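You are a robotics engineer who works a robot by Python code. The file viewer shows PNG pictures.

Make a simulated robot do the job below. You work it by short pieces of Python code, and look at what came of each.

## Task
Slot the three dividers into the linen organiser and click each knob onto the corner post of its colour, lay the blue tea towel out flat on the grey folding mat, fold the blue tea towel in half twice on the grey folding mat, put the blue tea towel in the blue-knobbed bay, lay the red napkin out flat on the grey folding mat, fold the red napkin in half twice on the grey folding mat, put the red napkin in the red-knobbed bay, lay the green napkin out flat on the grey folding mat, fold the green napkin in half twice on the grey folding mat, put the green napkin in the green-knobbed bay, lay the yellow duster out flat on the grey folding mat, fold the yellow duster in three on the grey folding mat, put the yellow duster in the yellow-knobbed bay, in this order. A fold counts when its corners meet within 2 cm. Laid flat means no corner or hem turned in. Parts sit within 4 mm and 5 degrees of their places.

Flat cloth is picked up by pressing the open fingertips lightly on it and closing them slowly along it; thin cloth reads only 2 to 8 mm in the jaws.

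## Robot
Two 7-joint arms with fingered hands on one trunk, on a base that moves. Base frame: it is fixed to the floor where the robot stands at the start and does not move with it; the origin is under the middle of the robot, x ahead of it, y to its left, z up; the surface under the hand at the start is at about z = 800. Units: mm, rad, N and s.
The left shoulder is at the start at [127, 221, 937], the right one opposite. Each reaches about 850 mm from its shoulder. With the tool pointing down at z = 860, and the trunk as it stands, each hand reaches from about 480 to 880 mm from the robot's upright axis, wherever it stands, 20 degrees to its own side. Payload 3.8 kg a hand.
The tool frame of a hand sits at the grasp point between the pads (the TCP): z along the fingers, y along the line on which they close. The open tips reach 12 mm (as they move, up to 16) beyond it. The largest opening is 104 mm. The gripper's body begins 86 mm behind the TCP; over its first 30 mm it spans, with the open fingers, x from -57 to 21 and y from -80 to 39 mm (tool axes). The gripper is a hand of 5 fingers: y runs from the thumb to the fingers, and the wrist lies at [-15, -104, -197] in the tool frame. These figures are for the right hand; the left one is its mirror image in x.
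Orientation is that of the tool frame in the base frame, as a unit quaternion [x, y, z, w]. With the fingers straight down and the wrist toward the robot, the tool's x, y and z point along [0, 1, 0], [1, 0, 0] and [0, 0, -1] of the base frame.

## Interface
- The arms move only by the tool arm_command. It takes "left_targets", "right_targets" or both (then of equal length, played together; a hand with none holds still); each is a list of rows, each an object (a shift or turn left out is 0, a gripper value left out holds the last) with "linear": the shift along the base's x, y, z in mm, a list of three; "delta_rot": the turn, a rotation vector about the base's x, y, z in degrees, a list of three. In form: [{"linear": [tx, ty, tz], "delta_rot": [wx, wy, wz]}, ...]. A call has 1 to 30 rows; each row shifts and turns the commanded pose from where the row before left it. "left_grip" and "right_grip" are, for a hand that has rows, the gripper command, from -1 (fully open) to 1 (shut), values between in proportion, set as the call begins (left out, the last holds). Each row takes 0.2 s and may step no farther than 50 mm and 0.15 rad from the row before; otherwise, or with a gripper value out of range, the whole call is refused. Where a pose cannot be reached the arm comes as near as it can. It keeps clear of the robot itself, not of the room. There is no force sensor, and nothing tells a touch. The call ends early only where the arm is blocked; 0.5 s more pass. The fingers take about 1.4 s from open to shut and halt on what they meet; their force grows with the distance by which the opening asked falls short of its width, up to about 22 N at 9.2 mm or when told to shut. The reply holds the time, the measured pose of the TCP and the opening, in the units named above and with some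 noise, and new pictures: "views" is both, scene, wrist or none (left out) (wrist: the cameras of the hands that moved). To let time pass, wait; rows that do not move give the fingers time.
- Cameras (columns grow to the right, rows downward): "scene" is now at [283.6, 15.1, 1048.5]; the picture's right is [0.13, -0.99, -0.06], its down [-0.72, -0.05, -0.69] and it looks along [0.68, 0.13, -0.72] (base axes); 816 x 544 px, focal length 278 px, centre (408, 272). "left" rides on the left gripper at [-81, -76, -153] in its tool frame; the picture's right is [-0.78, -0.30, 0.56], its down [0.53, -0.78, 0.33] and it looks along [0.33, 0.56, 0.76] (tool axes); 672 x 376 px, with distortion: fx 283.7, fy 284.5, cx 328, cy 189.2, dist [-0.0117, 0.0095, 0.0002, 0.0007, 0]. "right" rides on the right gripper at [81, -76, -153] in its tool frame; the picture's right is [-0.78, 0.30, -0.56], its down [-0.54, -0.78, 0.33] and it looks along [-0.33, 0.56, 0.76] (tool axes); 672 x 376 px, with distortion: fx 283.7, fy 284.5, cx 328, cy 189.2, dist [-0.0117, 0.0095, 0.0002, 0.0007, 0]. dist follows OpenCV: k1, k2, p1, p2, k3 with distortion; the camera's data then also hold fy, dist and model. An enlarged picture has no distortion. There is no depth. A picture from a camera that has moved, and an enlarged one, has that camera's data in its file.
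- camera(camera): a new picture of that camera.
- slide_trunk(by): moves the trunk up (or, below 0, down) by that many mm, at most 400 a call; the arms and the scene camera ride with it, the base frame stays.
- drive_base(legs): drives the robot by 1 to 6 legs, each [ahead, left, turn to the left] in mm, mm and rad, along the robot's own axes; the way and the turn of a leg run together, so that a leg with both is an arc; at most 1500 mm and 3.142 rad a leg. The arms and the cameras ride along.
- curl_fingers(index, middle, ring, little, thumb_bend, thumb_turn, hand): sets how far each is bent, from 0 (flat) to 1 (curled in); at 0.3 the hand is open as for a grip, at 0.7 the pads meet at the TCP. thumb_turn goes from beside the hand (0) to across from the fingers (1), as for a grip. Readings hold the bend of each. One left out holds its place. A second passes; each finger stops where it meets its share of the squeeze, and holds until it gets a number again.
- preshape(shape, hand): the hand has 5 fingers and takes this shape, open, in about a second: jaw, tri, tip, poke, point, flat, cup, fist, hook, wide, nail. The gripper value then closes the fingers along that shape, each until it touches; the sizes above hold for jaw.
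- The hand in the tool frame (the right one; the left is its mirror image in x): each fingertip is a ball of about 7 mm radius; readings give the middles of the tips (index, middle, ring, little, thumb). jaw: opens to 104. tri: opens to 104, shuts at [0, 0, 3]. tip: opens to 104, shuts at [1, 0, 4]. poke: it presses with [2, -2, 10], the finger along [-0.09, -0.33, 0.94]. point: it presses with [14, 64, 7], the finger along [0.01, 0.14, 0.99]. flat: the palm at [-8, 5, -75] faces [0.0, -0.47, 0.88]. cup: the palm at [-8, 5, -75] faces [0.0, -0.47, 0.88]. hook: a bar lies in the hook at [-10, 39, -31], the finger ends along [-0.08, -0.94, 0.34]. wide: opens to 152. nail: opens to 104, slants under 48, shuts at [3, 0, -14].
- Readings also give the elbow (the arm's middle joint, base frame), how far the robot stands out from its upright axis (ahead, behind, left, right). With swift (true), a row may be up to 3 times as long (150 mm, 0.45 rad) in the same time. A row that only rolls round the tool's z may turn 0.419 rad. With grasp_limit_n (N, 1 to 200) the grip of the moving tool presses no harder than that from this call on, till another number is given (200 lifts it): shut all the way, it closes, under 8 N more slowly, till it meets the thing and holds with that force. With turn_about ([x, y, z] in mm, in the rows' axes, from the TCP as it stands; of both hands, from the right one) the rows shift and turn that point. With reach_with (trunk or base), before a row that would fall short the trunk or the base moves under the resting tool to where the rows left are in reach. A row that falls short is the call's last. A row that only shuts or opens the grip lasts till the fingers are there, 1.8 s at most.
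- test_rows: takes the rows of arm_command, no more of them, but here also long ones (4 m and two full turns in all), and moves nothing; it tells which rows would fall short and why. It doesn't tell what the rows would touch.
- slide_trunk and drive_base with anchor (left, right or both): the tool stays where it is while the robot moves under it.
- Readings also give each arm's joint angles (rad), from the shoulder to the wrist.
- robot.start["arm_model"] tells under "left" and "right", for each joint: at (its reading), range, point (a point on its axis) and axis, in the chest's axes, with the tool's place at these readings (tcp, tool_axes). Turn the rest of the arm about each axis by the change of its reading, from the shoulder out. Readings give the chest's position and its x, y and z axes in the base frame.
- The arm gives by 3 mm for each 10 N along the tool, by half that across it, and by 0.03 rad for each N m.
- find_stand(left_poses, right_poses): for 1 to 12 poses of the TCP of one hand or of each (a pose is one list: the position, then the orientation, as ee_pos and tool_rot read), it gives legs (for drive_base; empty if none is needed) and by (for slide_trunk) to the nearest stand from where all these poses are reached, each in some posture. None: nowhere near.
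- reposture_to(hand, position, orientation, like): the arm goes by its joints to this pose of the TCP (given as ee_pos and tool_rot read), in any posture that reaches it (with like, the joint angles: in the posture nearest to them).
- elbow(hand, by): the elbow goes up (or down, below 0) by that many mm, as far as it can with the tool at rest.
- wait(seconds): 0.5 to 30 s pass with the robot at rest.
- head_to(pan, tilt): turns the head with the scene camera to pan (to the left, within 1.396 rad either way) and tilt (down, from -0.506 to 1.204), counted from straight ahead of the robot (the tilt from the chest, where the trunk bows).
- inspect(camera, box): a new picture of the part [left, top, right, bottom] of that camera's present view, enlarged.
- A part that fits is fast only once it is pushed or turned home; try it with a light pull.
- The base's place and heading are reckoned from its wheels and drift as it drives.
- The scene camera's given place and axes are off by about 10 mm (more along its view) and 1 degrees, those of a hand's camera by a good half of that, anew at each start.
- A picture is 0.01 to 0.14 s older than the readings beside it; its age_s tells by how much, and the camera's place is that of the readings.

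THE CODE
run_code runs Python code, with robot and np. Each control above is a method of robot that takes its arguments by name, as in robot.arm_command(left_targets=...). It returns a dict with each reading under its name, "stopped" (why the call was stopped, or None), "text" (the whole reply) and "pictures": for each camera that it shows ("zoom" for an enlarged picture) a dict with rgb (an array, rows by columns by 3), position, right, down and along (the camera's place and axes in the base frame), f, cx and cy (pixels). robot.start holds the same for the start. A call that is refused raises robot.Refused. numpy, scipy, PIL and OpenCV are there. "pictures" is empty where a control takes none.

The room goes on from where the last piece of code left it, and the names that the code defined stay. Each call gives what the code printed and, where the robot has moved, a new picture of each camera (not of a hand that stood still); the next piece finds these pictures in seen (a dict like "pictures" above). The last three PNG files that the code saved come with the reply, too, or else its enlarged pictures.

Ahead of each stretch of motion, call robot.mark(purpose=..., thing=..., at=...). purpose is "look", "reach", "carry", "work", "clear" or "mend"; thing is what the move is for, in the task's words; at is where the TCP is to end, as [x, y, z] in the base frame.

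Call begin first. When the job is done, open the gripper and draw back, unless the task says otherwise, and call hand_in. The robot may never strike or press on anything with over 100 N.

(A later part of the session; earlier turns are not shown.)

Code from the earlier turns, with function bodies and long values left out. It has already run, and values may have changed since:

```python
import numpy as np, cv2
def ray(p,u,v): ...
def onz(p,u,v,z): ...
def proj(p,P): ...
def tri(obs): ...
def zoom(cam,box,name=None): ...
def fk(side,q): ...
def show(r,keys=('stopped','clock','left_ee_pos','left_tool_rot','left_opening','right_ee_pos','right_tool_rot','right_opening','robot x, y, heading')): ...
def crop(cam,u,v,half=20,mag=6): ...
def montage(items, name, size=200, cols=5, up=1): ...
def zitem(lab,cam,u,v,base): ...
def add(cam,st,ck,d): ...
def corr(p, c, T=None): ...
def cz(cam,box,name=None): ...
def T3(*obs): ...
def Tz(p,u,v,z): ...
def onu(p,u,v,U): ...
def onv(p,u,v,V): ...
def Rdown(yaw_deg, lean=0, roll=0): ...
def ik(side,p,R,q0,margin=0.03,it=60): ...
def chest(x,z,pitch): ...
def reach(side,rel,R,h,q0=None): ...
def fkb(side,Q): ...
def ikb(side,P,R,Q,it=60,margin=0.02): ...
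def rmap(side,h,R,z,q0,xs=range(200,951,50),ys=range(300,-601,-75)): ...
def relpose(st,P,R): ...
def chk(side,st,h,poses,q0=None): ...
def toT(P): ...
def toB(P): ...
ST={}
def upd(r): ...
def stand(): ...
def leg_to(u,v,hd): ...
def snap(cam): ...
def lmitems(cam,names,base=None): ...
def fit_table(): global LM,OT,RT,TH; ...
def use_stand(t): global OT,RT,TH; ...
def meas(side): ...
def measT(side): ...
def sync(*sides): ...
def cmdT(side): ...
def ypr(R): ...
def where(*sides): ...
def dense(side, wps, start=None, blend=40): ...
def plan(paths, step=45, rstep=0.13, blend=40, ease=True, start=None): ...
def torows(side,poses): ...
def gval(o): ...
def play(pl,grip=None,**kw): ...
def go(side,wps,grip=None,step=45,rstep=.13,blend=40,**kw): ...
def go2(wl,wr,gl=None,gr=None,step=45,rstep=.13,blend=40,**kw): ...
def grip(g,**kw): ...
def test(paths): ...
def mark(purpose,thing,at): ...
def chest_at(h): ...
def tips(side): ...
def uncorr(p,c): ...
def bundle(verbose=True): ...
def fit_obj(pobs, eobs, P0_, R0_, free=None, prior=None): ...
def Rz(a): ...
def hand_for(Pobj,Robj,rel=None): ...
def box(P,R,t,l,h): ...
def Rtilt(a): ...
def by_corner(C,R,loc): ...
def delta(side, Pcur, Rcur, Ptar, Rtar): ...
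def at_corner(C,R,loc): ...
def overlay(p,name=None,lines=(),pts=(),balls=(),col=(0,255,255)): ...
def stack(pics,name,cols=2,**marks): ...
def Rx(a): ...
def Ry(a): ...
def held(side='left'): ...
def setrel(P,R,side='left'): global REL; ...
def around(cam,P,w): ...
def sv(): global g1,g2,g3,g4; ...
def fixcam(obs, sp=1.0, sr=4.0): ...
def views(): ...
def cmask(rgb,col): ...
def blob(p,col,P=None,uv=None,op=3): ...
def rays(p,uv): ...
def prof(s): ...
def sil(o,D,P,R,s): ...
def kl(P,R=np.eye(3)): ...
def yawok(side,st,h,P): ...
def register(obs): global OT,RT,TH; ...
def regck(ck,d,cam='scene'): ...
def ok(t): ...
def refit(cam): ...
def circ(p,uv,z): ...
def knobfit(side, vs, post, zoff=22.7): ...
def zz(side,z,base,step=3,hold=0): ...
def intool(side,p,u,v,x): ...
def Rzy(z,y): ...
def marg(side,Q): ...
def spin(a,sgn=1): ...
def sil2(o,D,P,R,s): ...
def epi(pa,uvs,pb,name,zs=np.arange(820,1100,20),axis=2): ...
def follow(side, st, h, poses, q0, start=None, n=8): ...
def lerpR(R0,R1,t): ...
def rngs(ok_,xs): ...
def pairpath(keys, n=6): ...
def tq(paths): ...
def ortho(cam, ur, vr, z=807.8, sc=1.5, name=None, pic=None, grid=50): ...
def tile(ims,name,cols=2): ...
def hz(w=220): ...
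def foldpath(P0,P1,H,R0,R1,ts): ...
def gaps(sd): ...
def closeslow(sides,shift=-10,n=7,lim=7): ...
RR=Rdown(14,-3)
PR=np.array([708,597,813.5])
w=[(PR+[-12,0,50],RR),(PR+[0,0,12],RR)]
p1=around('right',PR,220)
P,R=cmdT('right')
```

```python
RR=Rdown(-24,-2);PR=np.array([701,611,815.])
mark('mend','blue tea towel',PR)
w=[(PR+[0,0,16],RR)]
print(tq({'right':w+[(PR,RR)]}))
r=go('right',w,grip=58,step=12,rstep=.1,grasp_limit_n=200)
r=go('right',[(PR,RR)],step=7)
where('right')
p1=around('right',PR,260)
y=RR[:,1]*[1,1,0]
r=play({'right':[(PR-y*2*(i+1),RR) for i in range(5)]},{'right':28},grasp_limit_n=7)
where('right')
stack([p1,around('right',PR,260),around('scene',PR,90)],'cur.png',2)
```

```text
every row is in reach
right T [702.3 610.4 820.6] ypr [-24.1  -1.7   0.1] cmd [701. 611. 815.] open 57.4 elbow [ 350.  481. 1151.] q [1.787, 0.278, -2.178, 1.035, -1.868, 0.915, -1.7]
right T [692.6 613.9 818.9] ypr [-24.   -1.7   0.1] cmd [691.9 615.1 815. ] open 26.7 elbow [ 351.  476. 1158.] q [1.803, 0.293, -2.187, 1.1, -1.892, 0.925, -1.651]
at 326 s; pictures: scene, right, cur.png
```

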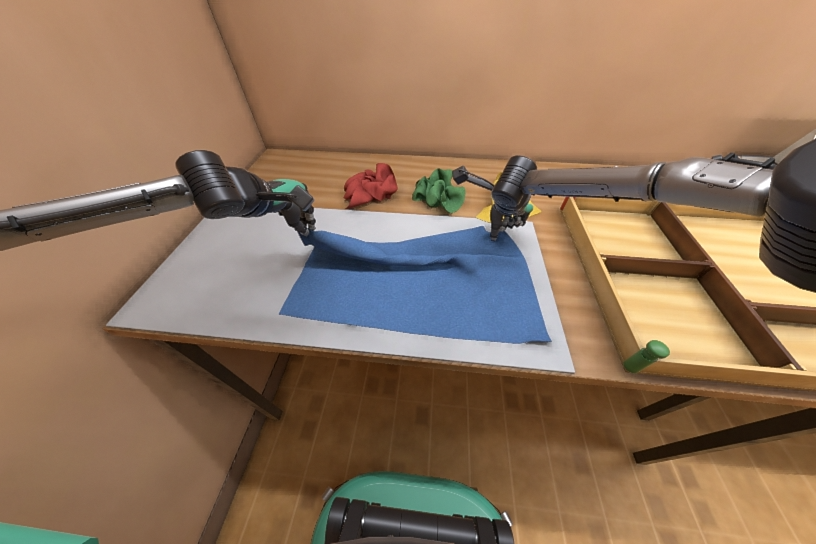

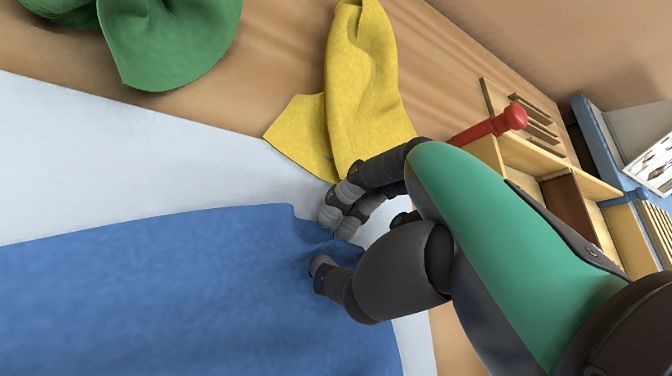

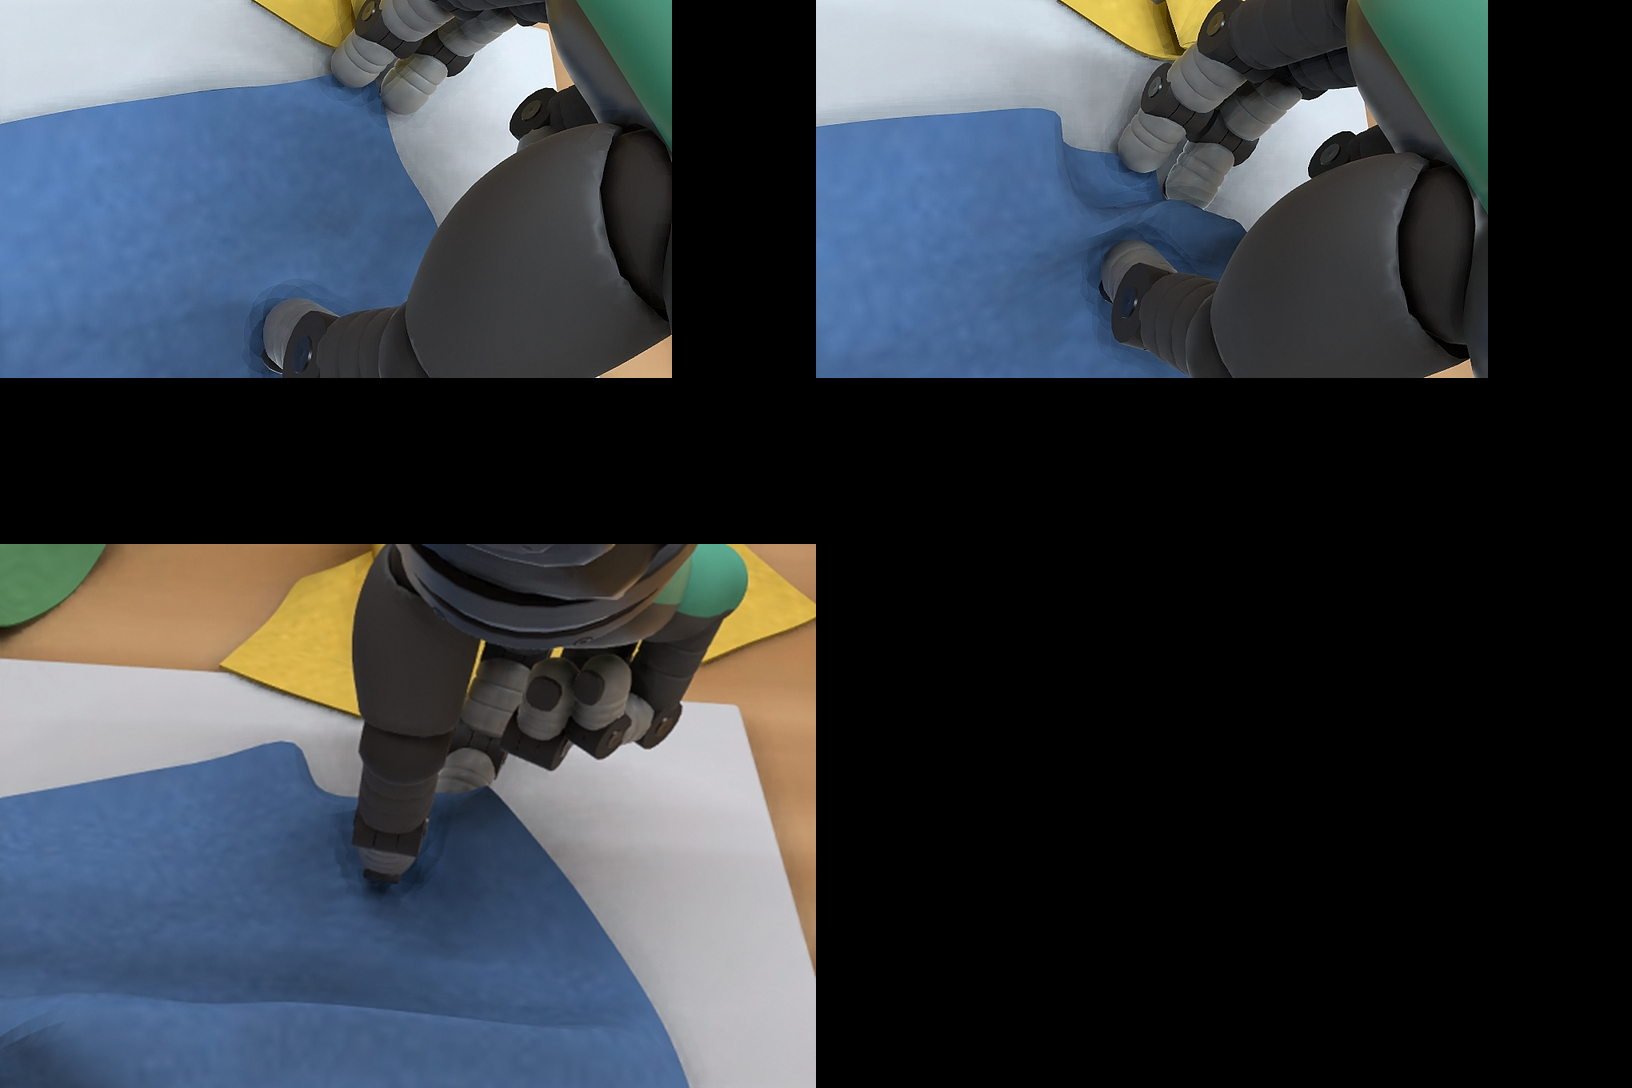

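```python
r=closeslow(['right'],shift=-4,n=6)
print(gaps('right'));p1=around('right',PR,260)
P,R=cmdT('right')
r=go('right',[(P+[-5,-8,32],R)],step=8,grip=0,grasp_limit_n=12)
where('right');print(gaps('right'),ST['right_fingertips'])
stack([p1,around('right',PR,260),around('scene',PR,110)],'cur.png',2)
```

```text
[19.3 19.4]
right T [682.9 608.1 848.1] ypr [-23.9  -2.1   0.2] cmd [683.2 608.7 847. ] open 6.6 elbow [ 344.  457. 1180.] q [1.878, 0.356, -2.176, 1.208, -1.883, 0.967, -1.651]
[15.2 16.3] [[7.4, 9.9, 3.6], [-9.1, 7.6, 2.7], [-24.9, -4.5, -65.9], [-36.4, -5.9, -70.7], [2.1, -4.1, 0.9]]
at 330 s; pictures: scene, right, cur.png
```

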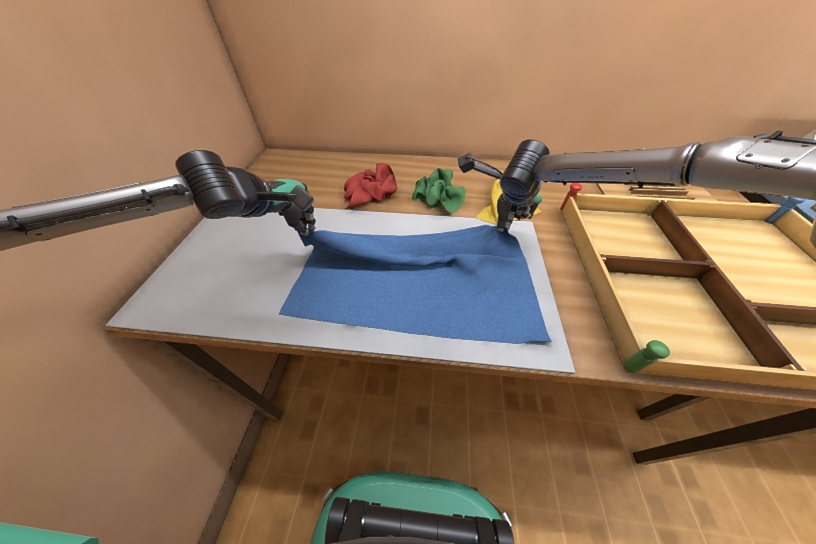

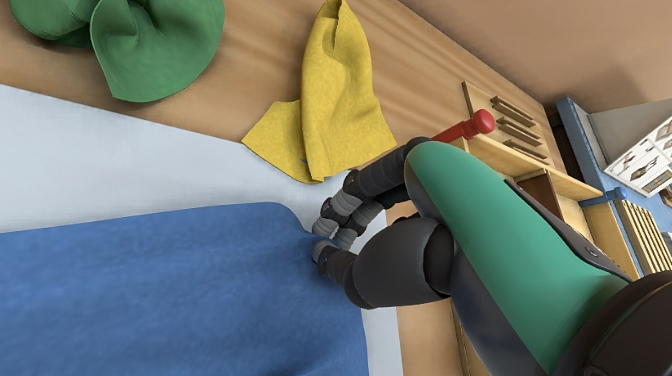

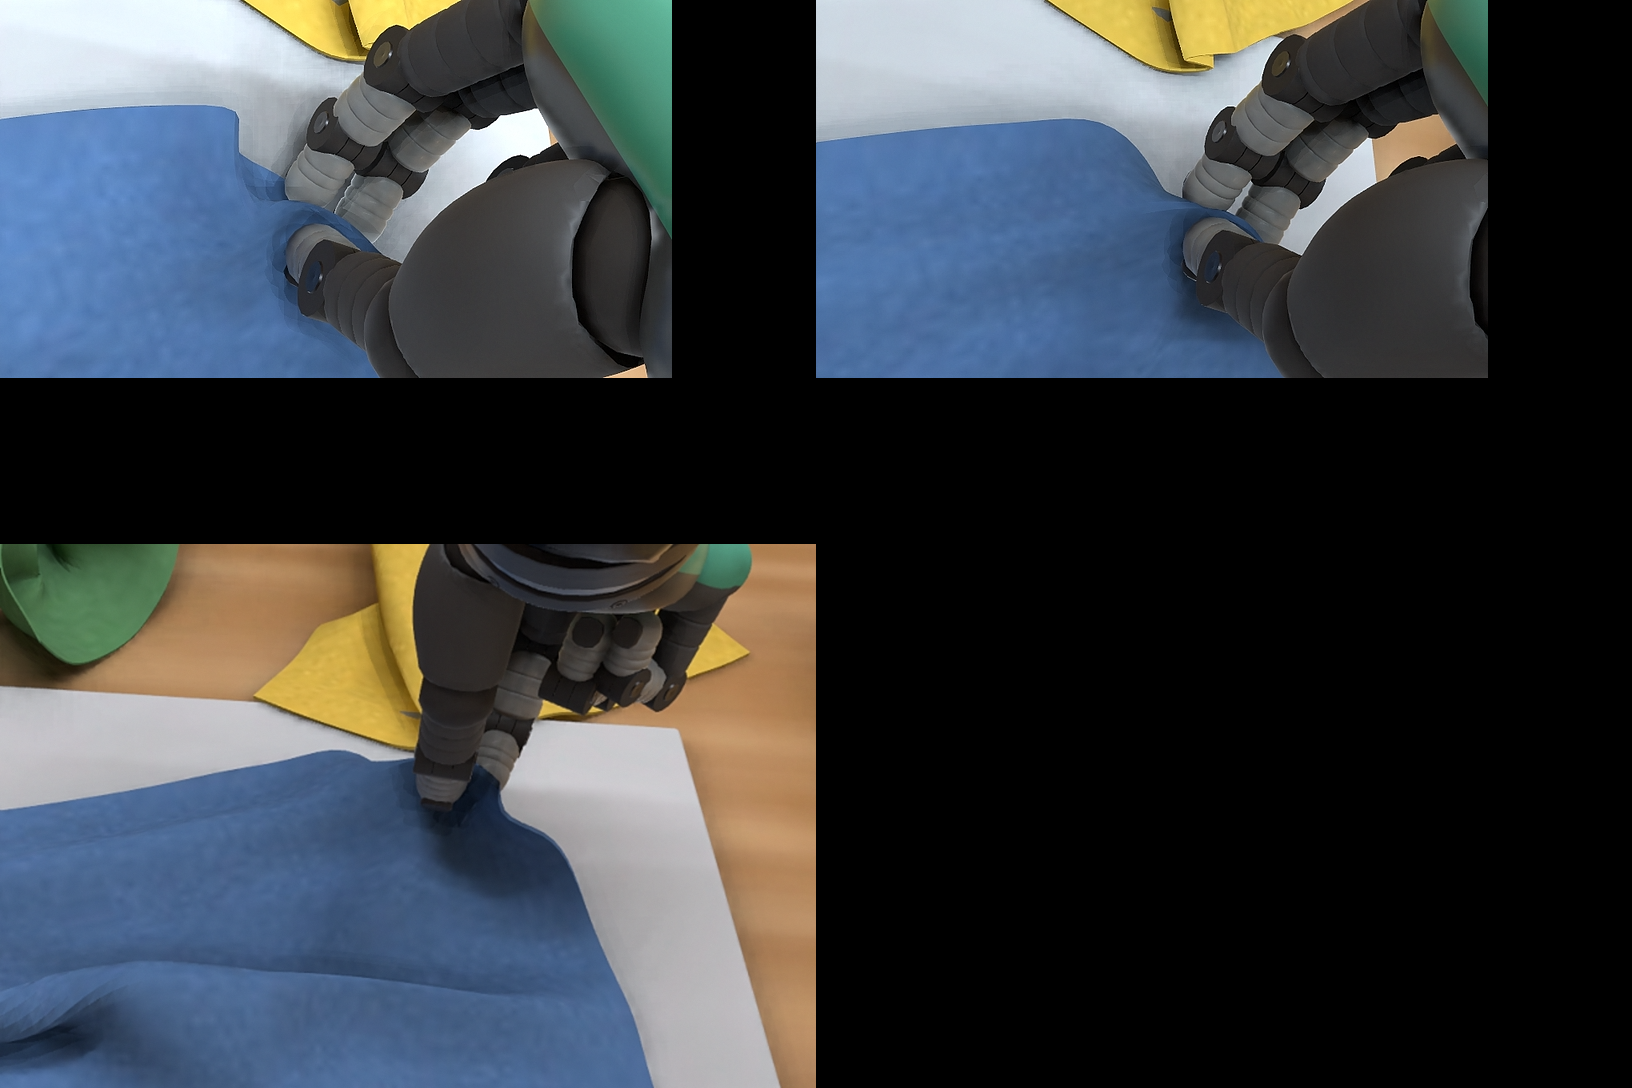

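```python
RL1=Rdown(-3,15)
for RR1 in (Rdown(20,8),Rdown(15,0),Rdown(0,0)):
    wr=[((650,603,885),Rdown(-16,0)),((590,600,905),Rdown(-5,3)),((520,597,888),lerpR(Rdown(-5,3),RR1,.6)),((478,596,850),RR1),((464,596,832),RR1)]
    wl=[((580,1025,906),cmdT('left')[1]),((582,1027,905),cmdT('left')[1]),((535,1030,886),Rdown(-3,12)),((497,1032,850),RL1),((484,1032,832),RL1)]
    s=tq({'left':wl+[((430,1035,830),Rdown(-3,5))],'right':wr+[((425,570,830),RR1)]});print(s)
    if 'every' in s: break
if 'every' in s:
    mark('work','blue tea towel',wr[-1][0])
    r=go2(wl,wr,step=20,blend=20)
    where('left','right');print(gaps('left'),gaps('right'))
    stack(hz(300),'cur.png',2)
    im,raw,f=ortho('scene',(350,800),(480,1100),name='o.png',sc=1.5)
```

```text
every row is in reach
left T [ 483.8 1031.6  832. ] ypr [-3.2 14.8  0.1] cmd [ 484. 1032.  832.] open 0.1 elbow [ 115. 1268. 1123.] q [1.428, 1.475, -1.796, 2.26, 0.234, -0.749, 1.395]
right T [462.4 595.6 832.4] ypr [19.7  7.8  0.3] cmd [464. 596. 832.] open 6.3 elbow [ 197.  275. 1145.] q [1.815, 1.187, -2.143, 2.283, -2.684, 0.761, -1.855]
[14.4 14. ] [14.2 16.1]
at 333 s; pictures: scene, right, left, cur.png, o.png
```

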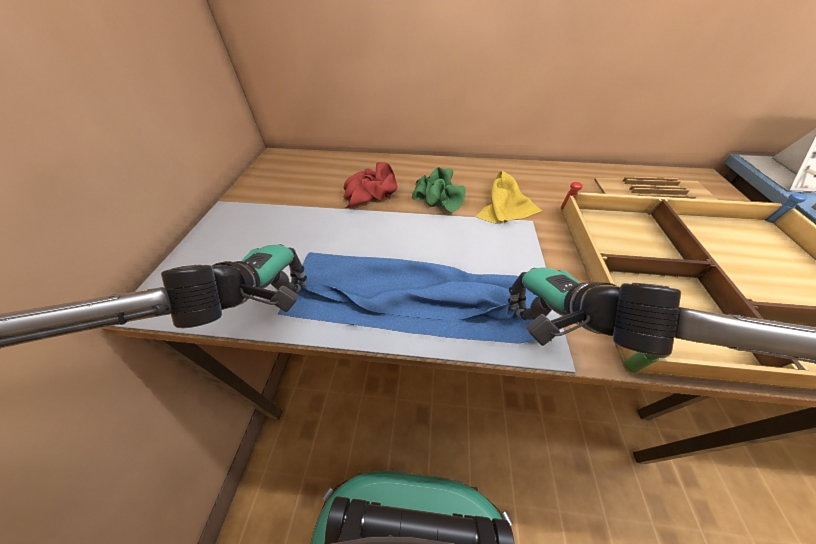

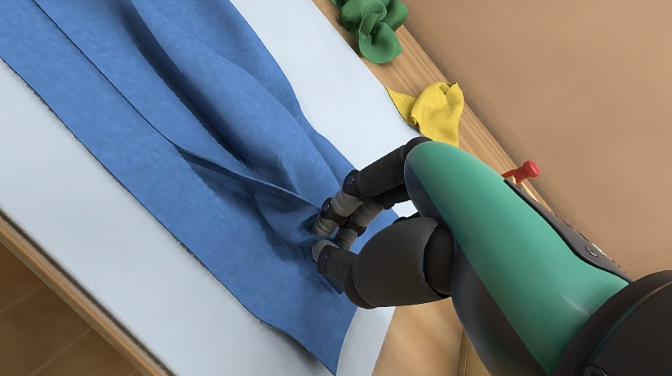

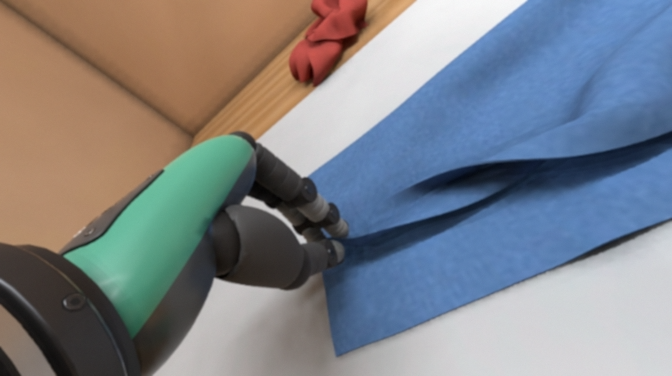

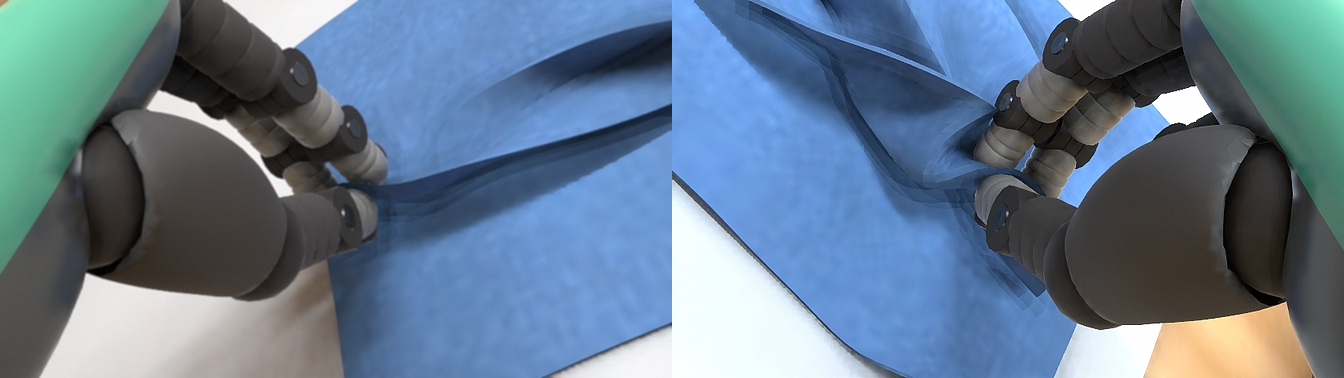

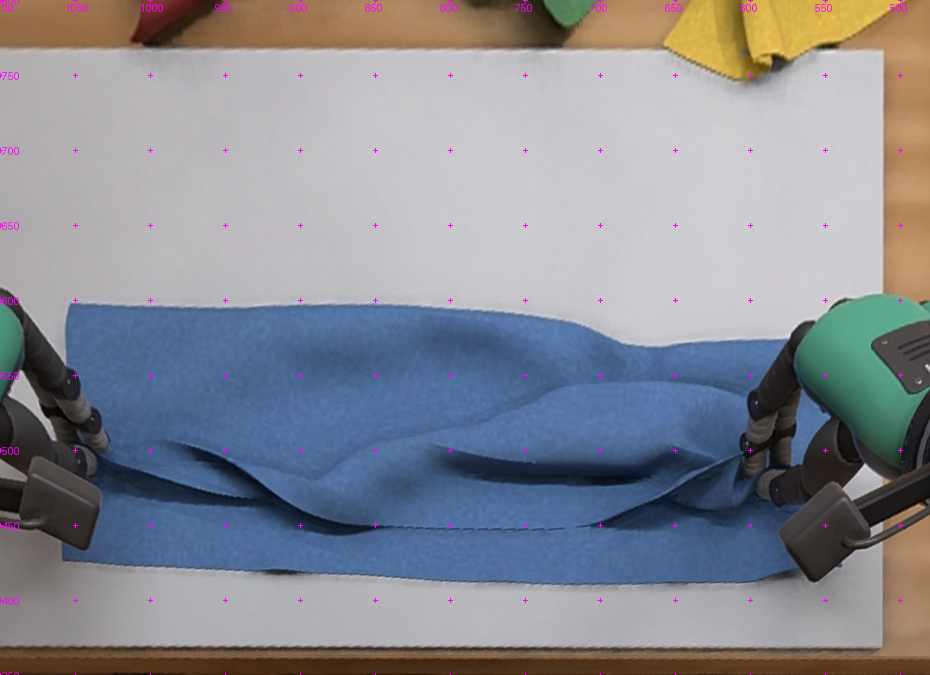

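```python
mark('clear','blue tea towel',(450,588,828))
r=go2([((468,1033,828),Rdown(-3,4))],[((450,590,828),Rdown(20,2))],gl=62,gr=62,step=4,rstep=.05,grasp_limit_n=200)
where('left','right')
stack(hz(340),'cur.png',2)
im,raw,f=ortho('scene',(350,650),(480,1100),name='o.png',sc=2)
```

```text
left T [ 467.2 1031.4  829.1] ypr [-3.2  4.   0.1] cmd [ 468. 1033.  828.] open 61.1 elbow [ 122. 1265. 1127.] q [1.482, 1.459, -1.765, 2.244, 0.602, -0.831, 1.133]
right T [450.9 589.9 828.8] ypr [19.8  2.3  0.3] cmd [450. 590. 828.] open 60.7 elbow [ 200.  273. 1149.] q [1.859, 1.175, -2.161, 2.279, -2.515, 0.792, -1.958]
at 335 s; pictures: scene, right, left, cur.png, o.png
```

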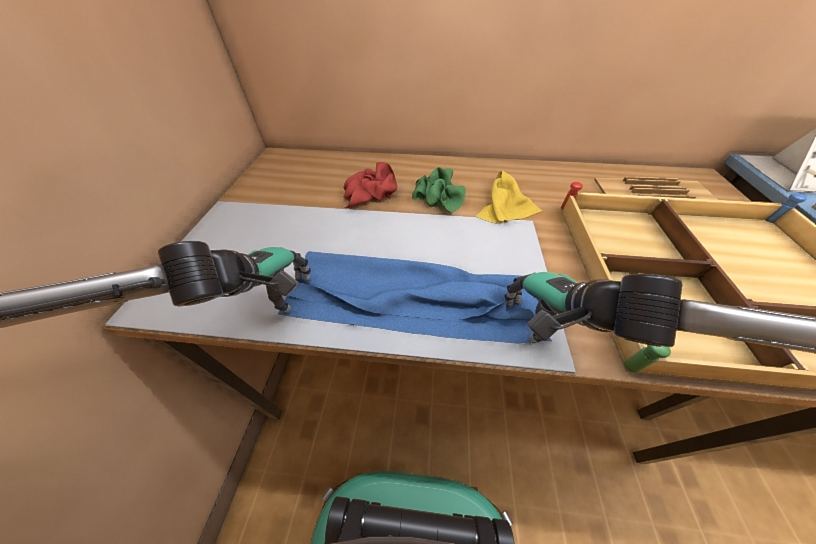

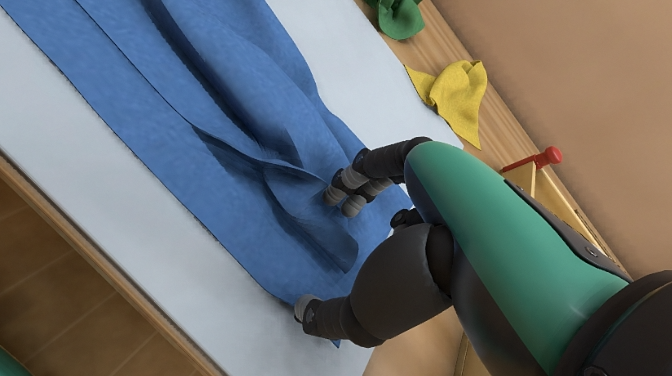

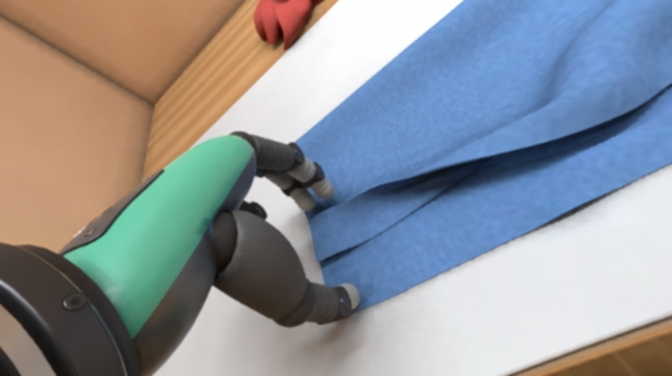

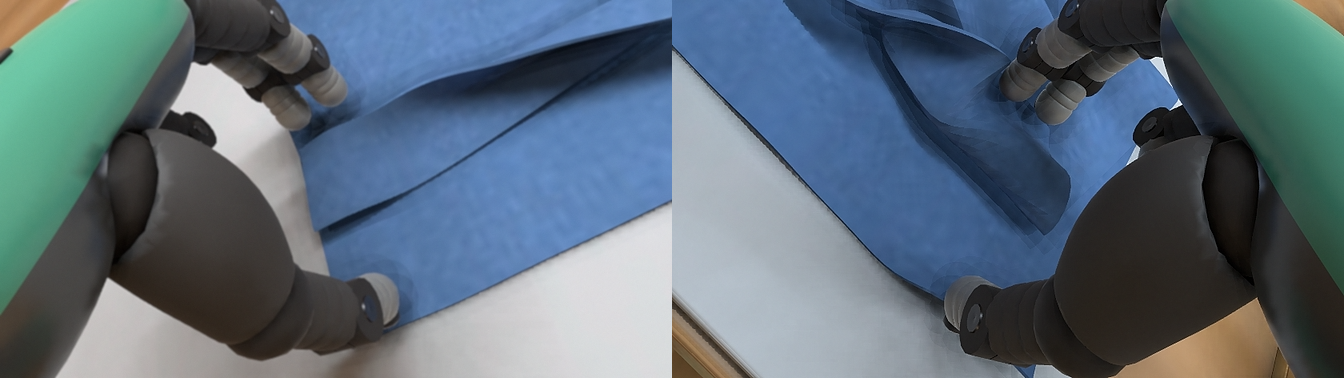

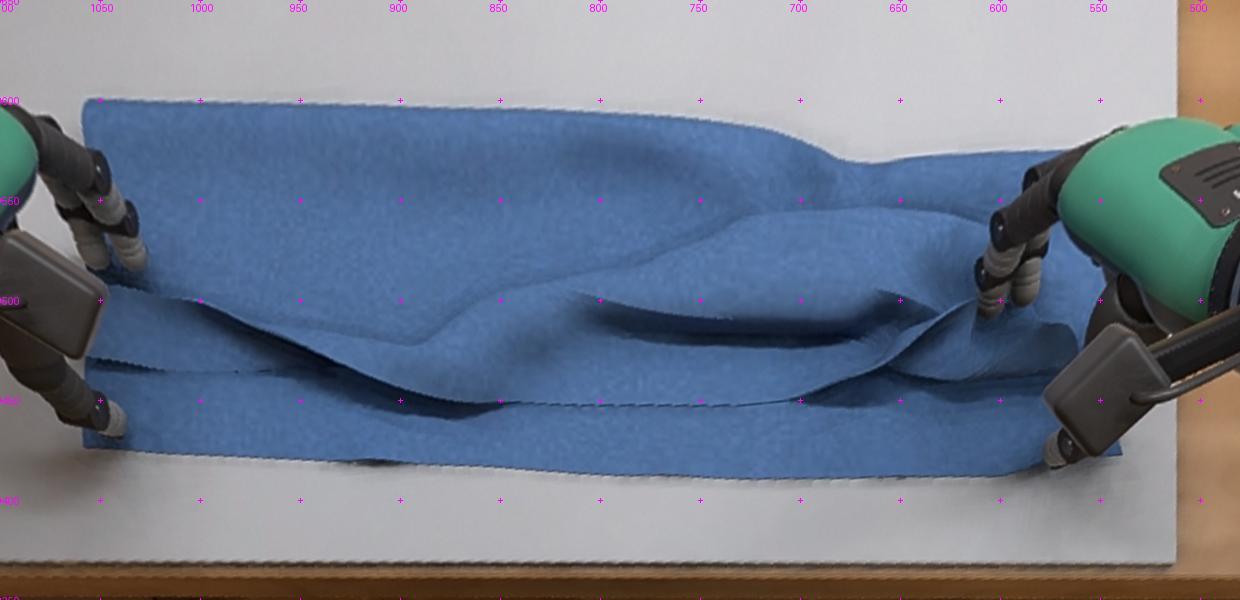

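```python
sl=around('scene',(485,1020,815),100);sr=around('scene',(475,590,815),100)
hl=around('left',(485,1030,815),260);hr=around('right',(475,585,815),260)
stack([sl,sr,hl,hr],'cur.png',2)
```

```text
at 335 s; pictures: cur.png
```

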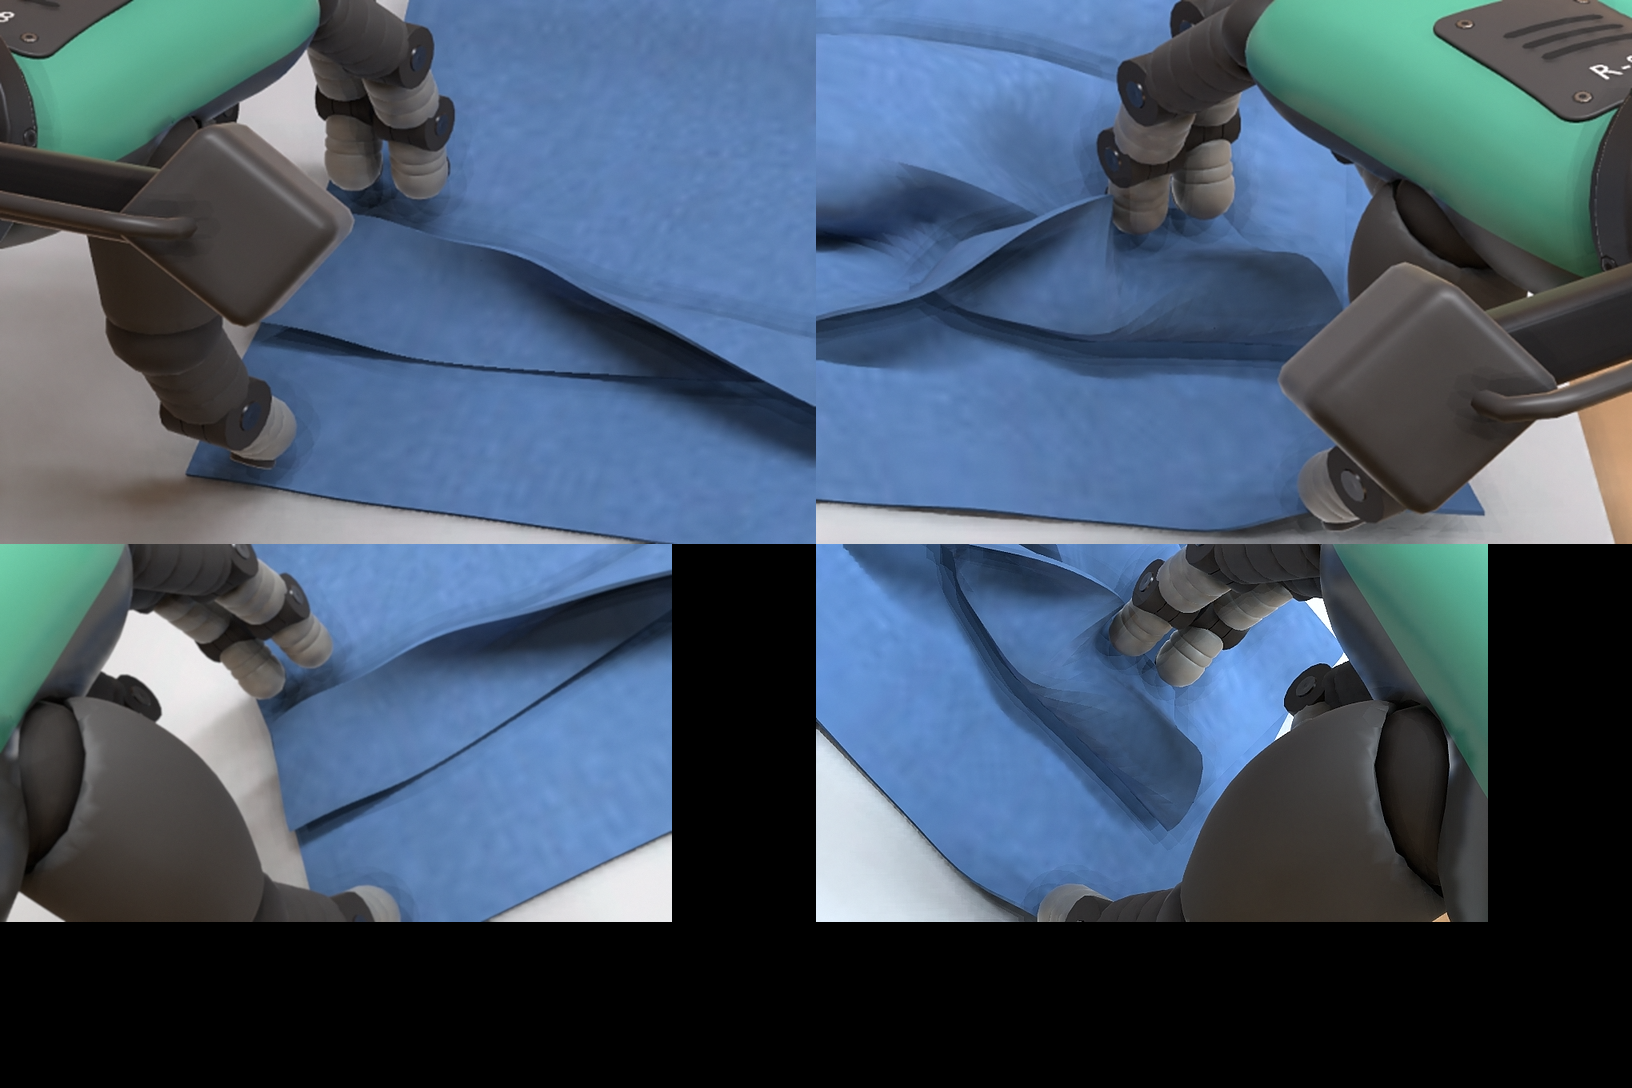

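```python
def curve3(pa,ptsa,pb,polyb):
    Hh=np.concatenate([np.linspace(polyb[i],polyb[i+1],25) for i in range(len(polyb)-1)]);out=[]
    for q in ptsa:
        best=sorted([(T3((pa,*q),(pb,u,v))[1][0],u,v) for u,v in Hh])[0]
        X=T3((pa,*q),(pb,best[1],best[2]))[0];out.append(X);print(q,np.round(best),X.round(1))
    return np.array(out)
print('left hem');HL=curve3(sl,[(360,215),(440,238),(520,255),(600,295),(700,350)],hl,[(272,176),(320,150),(380,120),(440,90),(540,62),(672,28)])
print('left fold');curve3(sl,[(262,323),(400,355),(560,374)],hl,[(290,288),(410,235),(520,167),(620,92)])
print('right hem');HR=curve3(sr,[(110,293),(170,245),(240,215),(292,197)],hr,[(100,-5),(150,3),(220,18),(270,37),(305,57)])
print('right flap');curve3(sr,[(400,250),(485,256),(520,295)],hr,[(300,125),(340,170),(385,215),(380,250),(355,286)])
print('right fold');curve3(sr,[(130,305),(200,325),(294,335),(400,340)],hr,[(135,20),(150,70),(200,140),(280,215),(355,286)])
print([toT(t).round() for t in tips('left')[[0,1,4]]],[toT(t).round() for t in tips('right')[[0,1,4]]])
```

```text
left hem
(360, 215) [  0. 290. 166.] [ 516.9 1052.5  795.5]
(440, 238) [  0. 360. 130.] [ 490.5 1012.7  824.4]
(520, 255) [  0. 420. 100.] [495.6 996.6 812.7]
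(600, 295) [  0. 523.  67.] [475.7 966.4 826.7]
(700, 350) [  0. 672.  28.] [459.5 936.1 830.9]
left fold
(262, 323) [  0. 295. 286.] [ 460.8 1047.4  824.2]
(400, 355) [  0. 410. 235.] [ 458.1 1013.3  819.1]
(560, 374) [  0. 537. 154.] [463.4 977.  808.8]
right hem
(110, 293) [  0. 127.  -1.] [459.7 662.1 820.9]
(170, 245) [  0. 202.  14.] [473.9 647.3 822.1]
(240, 215) [  0. 262.  34.] [477.  633.2 831.9]
(292, 197) [  0. 305.  57.] [483.  620.7 832.4]
right flap
(400, 250) [  0. 337. 166.] [494.7 583.9 797.4]
(485, 256) [  0. 379. 209.] [488.  567.8 807.7]
(520, 295) [  0. 380. 247.] [470.2 566.3 818.8]
right fold
(130, 305) [  0. 137.  26.] [461.4 655.9 813.8]
(200, 325) [  0. 142.  45.] [437.7 649.1 845.4]
(294, 335) [  0. 257. 193.] [562.1 562.8 647.4]
(400, 340) [  0. 296. 230.] [527.5 551.8 704.8]
[array([ 505., 1020.,  828.]), array([ 506., 1038.,  828.]), array([ 429., 1034.,  823.])] [array([484., 610., 826.]), array([490., 594., 826.]), array([414., 577., 825.])]
at 335 s; pictures: none, as the robot has not moved
```

```python
RL=Rdown(-3,-4);RR=Rdown(0,-4)
wl1=[((468,1025,848),None),((469,955,850),RL),((469,945,827),RL)]
wr1=[((453,595,850),None),((463,642,852),RR),((463,645,828),RR)]
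wl2=[((453,958,825),RL),((451,1028,825),RL)]
wr2=[((449,634,825),RR),((447,587,825),RR)]
fix=lambda w,sd:[(P,cmdT(sd)[1] if R is None else R) for P,R in w]
s=tq({'left':fix(wl1+wl2,'left'),'right':fix(wr1+wr2,'right')});print(s)
if 'every' in s:
    mark('mend','blue tea towel',(447,587,825))
    r=go2(wl1,wr1,gl=40,gr=40,step=22,blend=12)
    p1=hz(340)
    r=go2(wl2,wr2,step=9,blend=8)
    where('left','right')
    stack(p1+hz(340),'cur.png',2)
    im,raw,f=ortho('scene',(350,650),(480,1100),name='o.png',sc=2)
```

```text
every row is in reach
left T [ 451.3 1026.5  823.7] ypr [-3.1 -4.   0.1] cmd [ 451. 1028.  825.] open 39.6 elbow [ 131. 1261. 1124.] q [1.499, 1.428, -1.733, 2.232, 0.806, -0.93, 1.018]
right T [448.1 586.7 825.2] ypr [-0.1 -4.1  0.5] cmd [447. 587. 825.] open 40.1 elbow [ 226.  294. 1148.] q [1.82, 1.065, -2.077, 2.265, -2.419, 1.093, -1.655]
at 340 s; pictures: scene, right, left, cur.png, o.png
```

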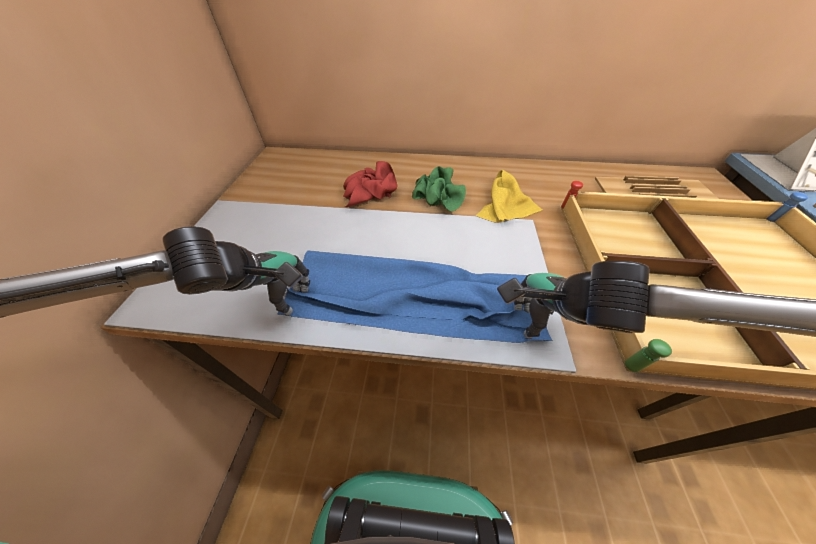

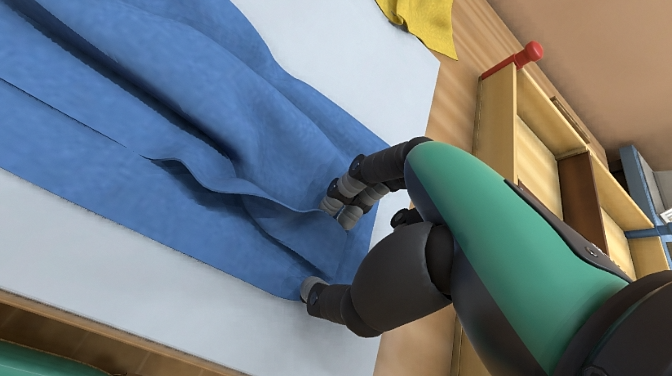

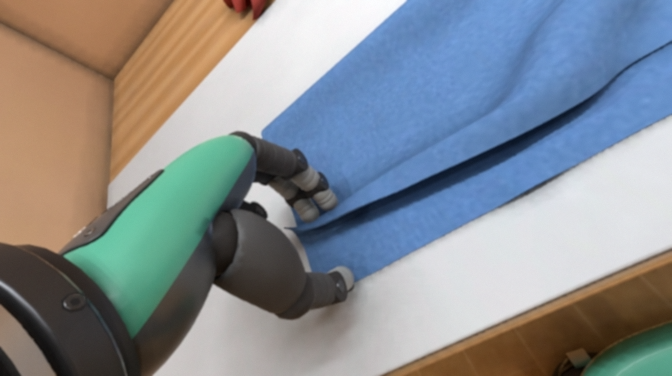

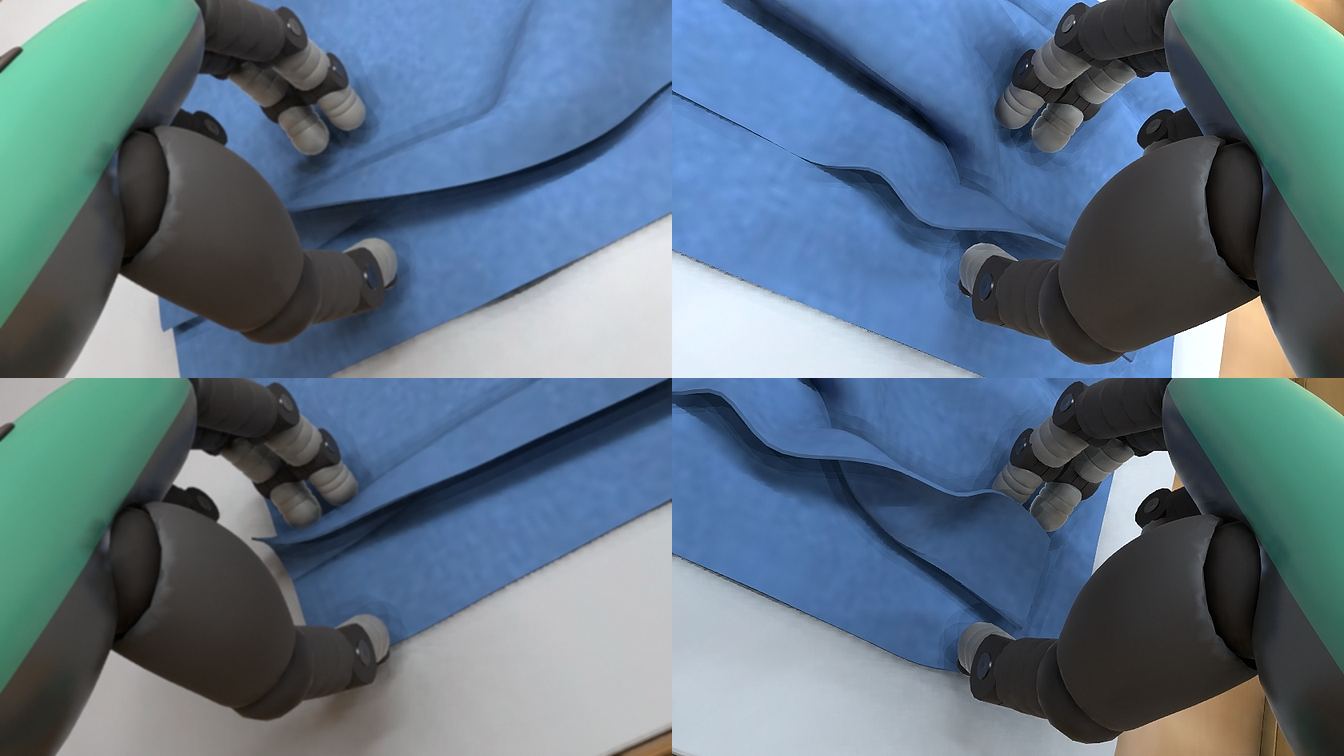

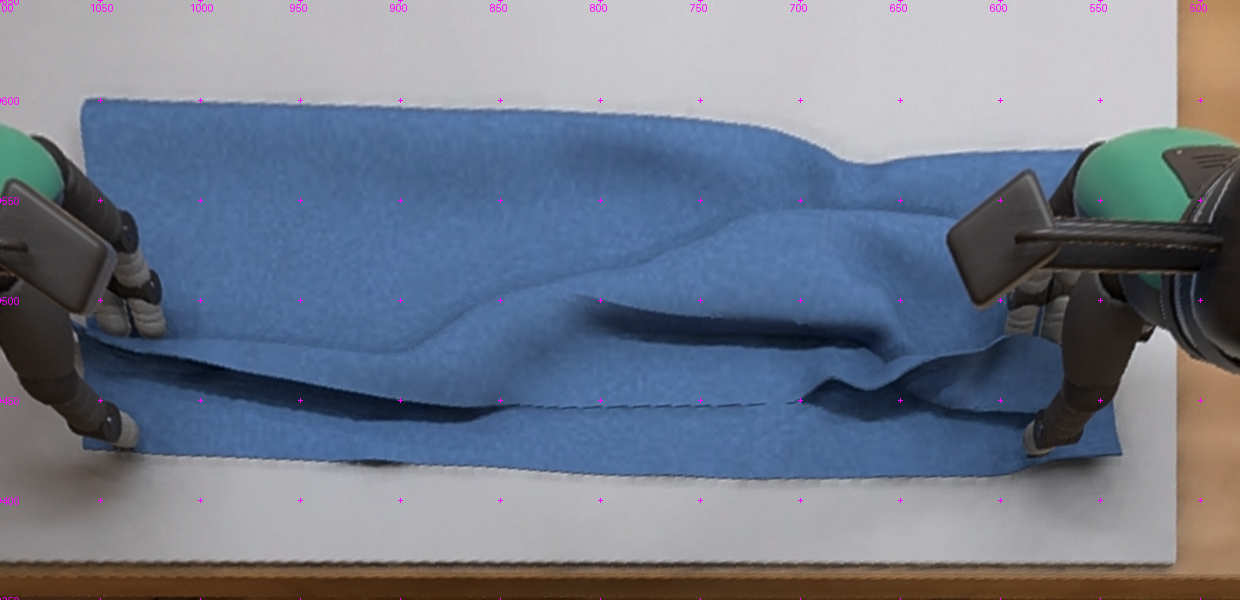

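```python
RL=Rdown(-3,0);RR=Rdown(0,0)
PL0,RL0=cmdT('left');PR0,RR0=cmdT('right')
pl={'left':[],'right':[]}
for i in range(8):
    t=(i+1)/8;tz=max(0,(i-1)/6)
    pl['left'].append((PL0+np.array([8*t,5*t,8*tz]),lerpR(RL0,RL,t)))
    pl['right'].append((PR0+np.array([-1*t,-3*t,7*tz]),lerpR(RR0,RR,t)))
r=play(pl,{'left':0,'right':0},grasp_limit_n=7)
upd(robot.wait(seconds=0.5))
where('left','right');print(gaps('left'),gaps('right'))
stack(hz(260)+[around('scene',(460,1020,815),100),around('scene',(450,590,815),100)],'cur.png',2)
```

```text
left T [ 457.6 1033.2  834.4] ypr [-3.1 -0.4  0.3] cmd [ 459. 1033.  833.] open 0.0 elbow [ 121. 1267. 1126.] q [1.491, 1.459, -1.723, 2.25, 0.74, -0.897, 1.042]
right T [445.5 584.1 832. ] ypr [-0.  -0.1  0.5] cmd [446. 584. 832.] open 0.0 elbow [ 219.  288. 1146.] q [1.81, 1.103, -2.082, 2.32, -2.527, 1.107, -1.609]
[15.2 14. ] [14.3 12.9]
at 344 s; pictures: scene, right, left, cur.png
```

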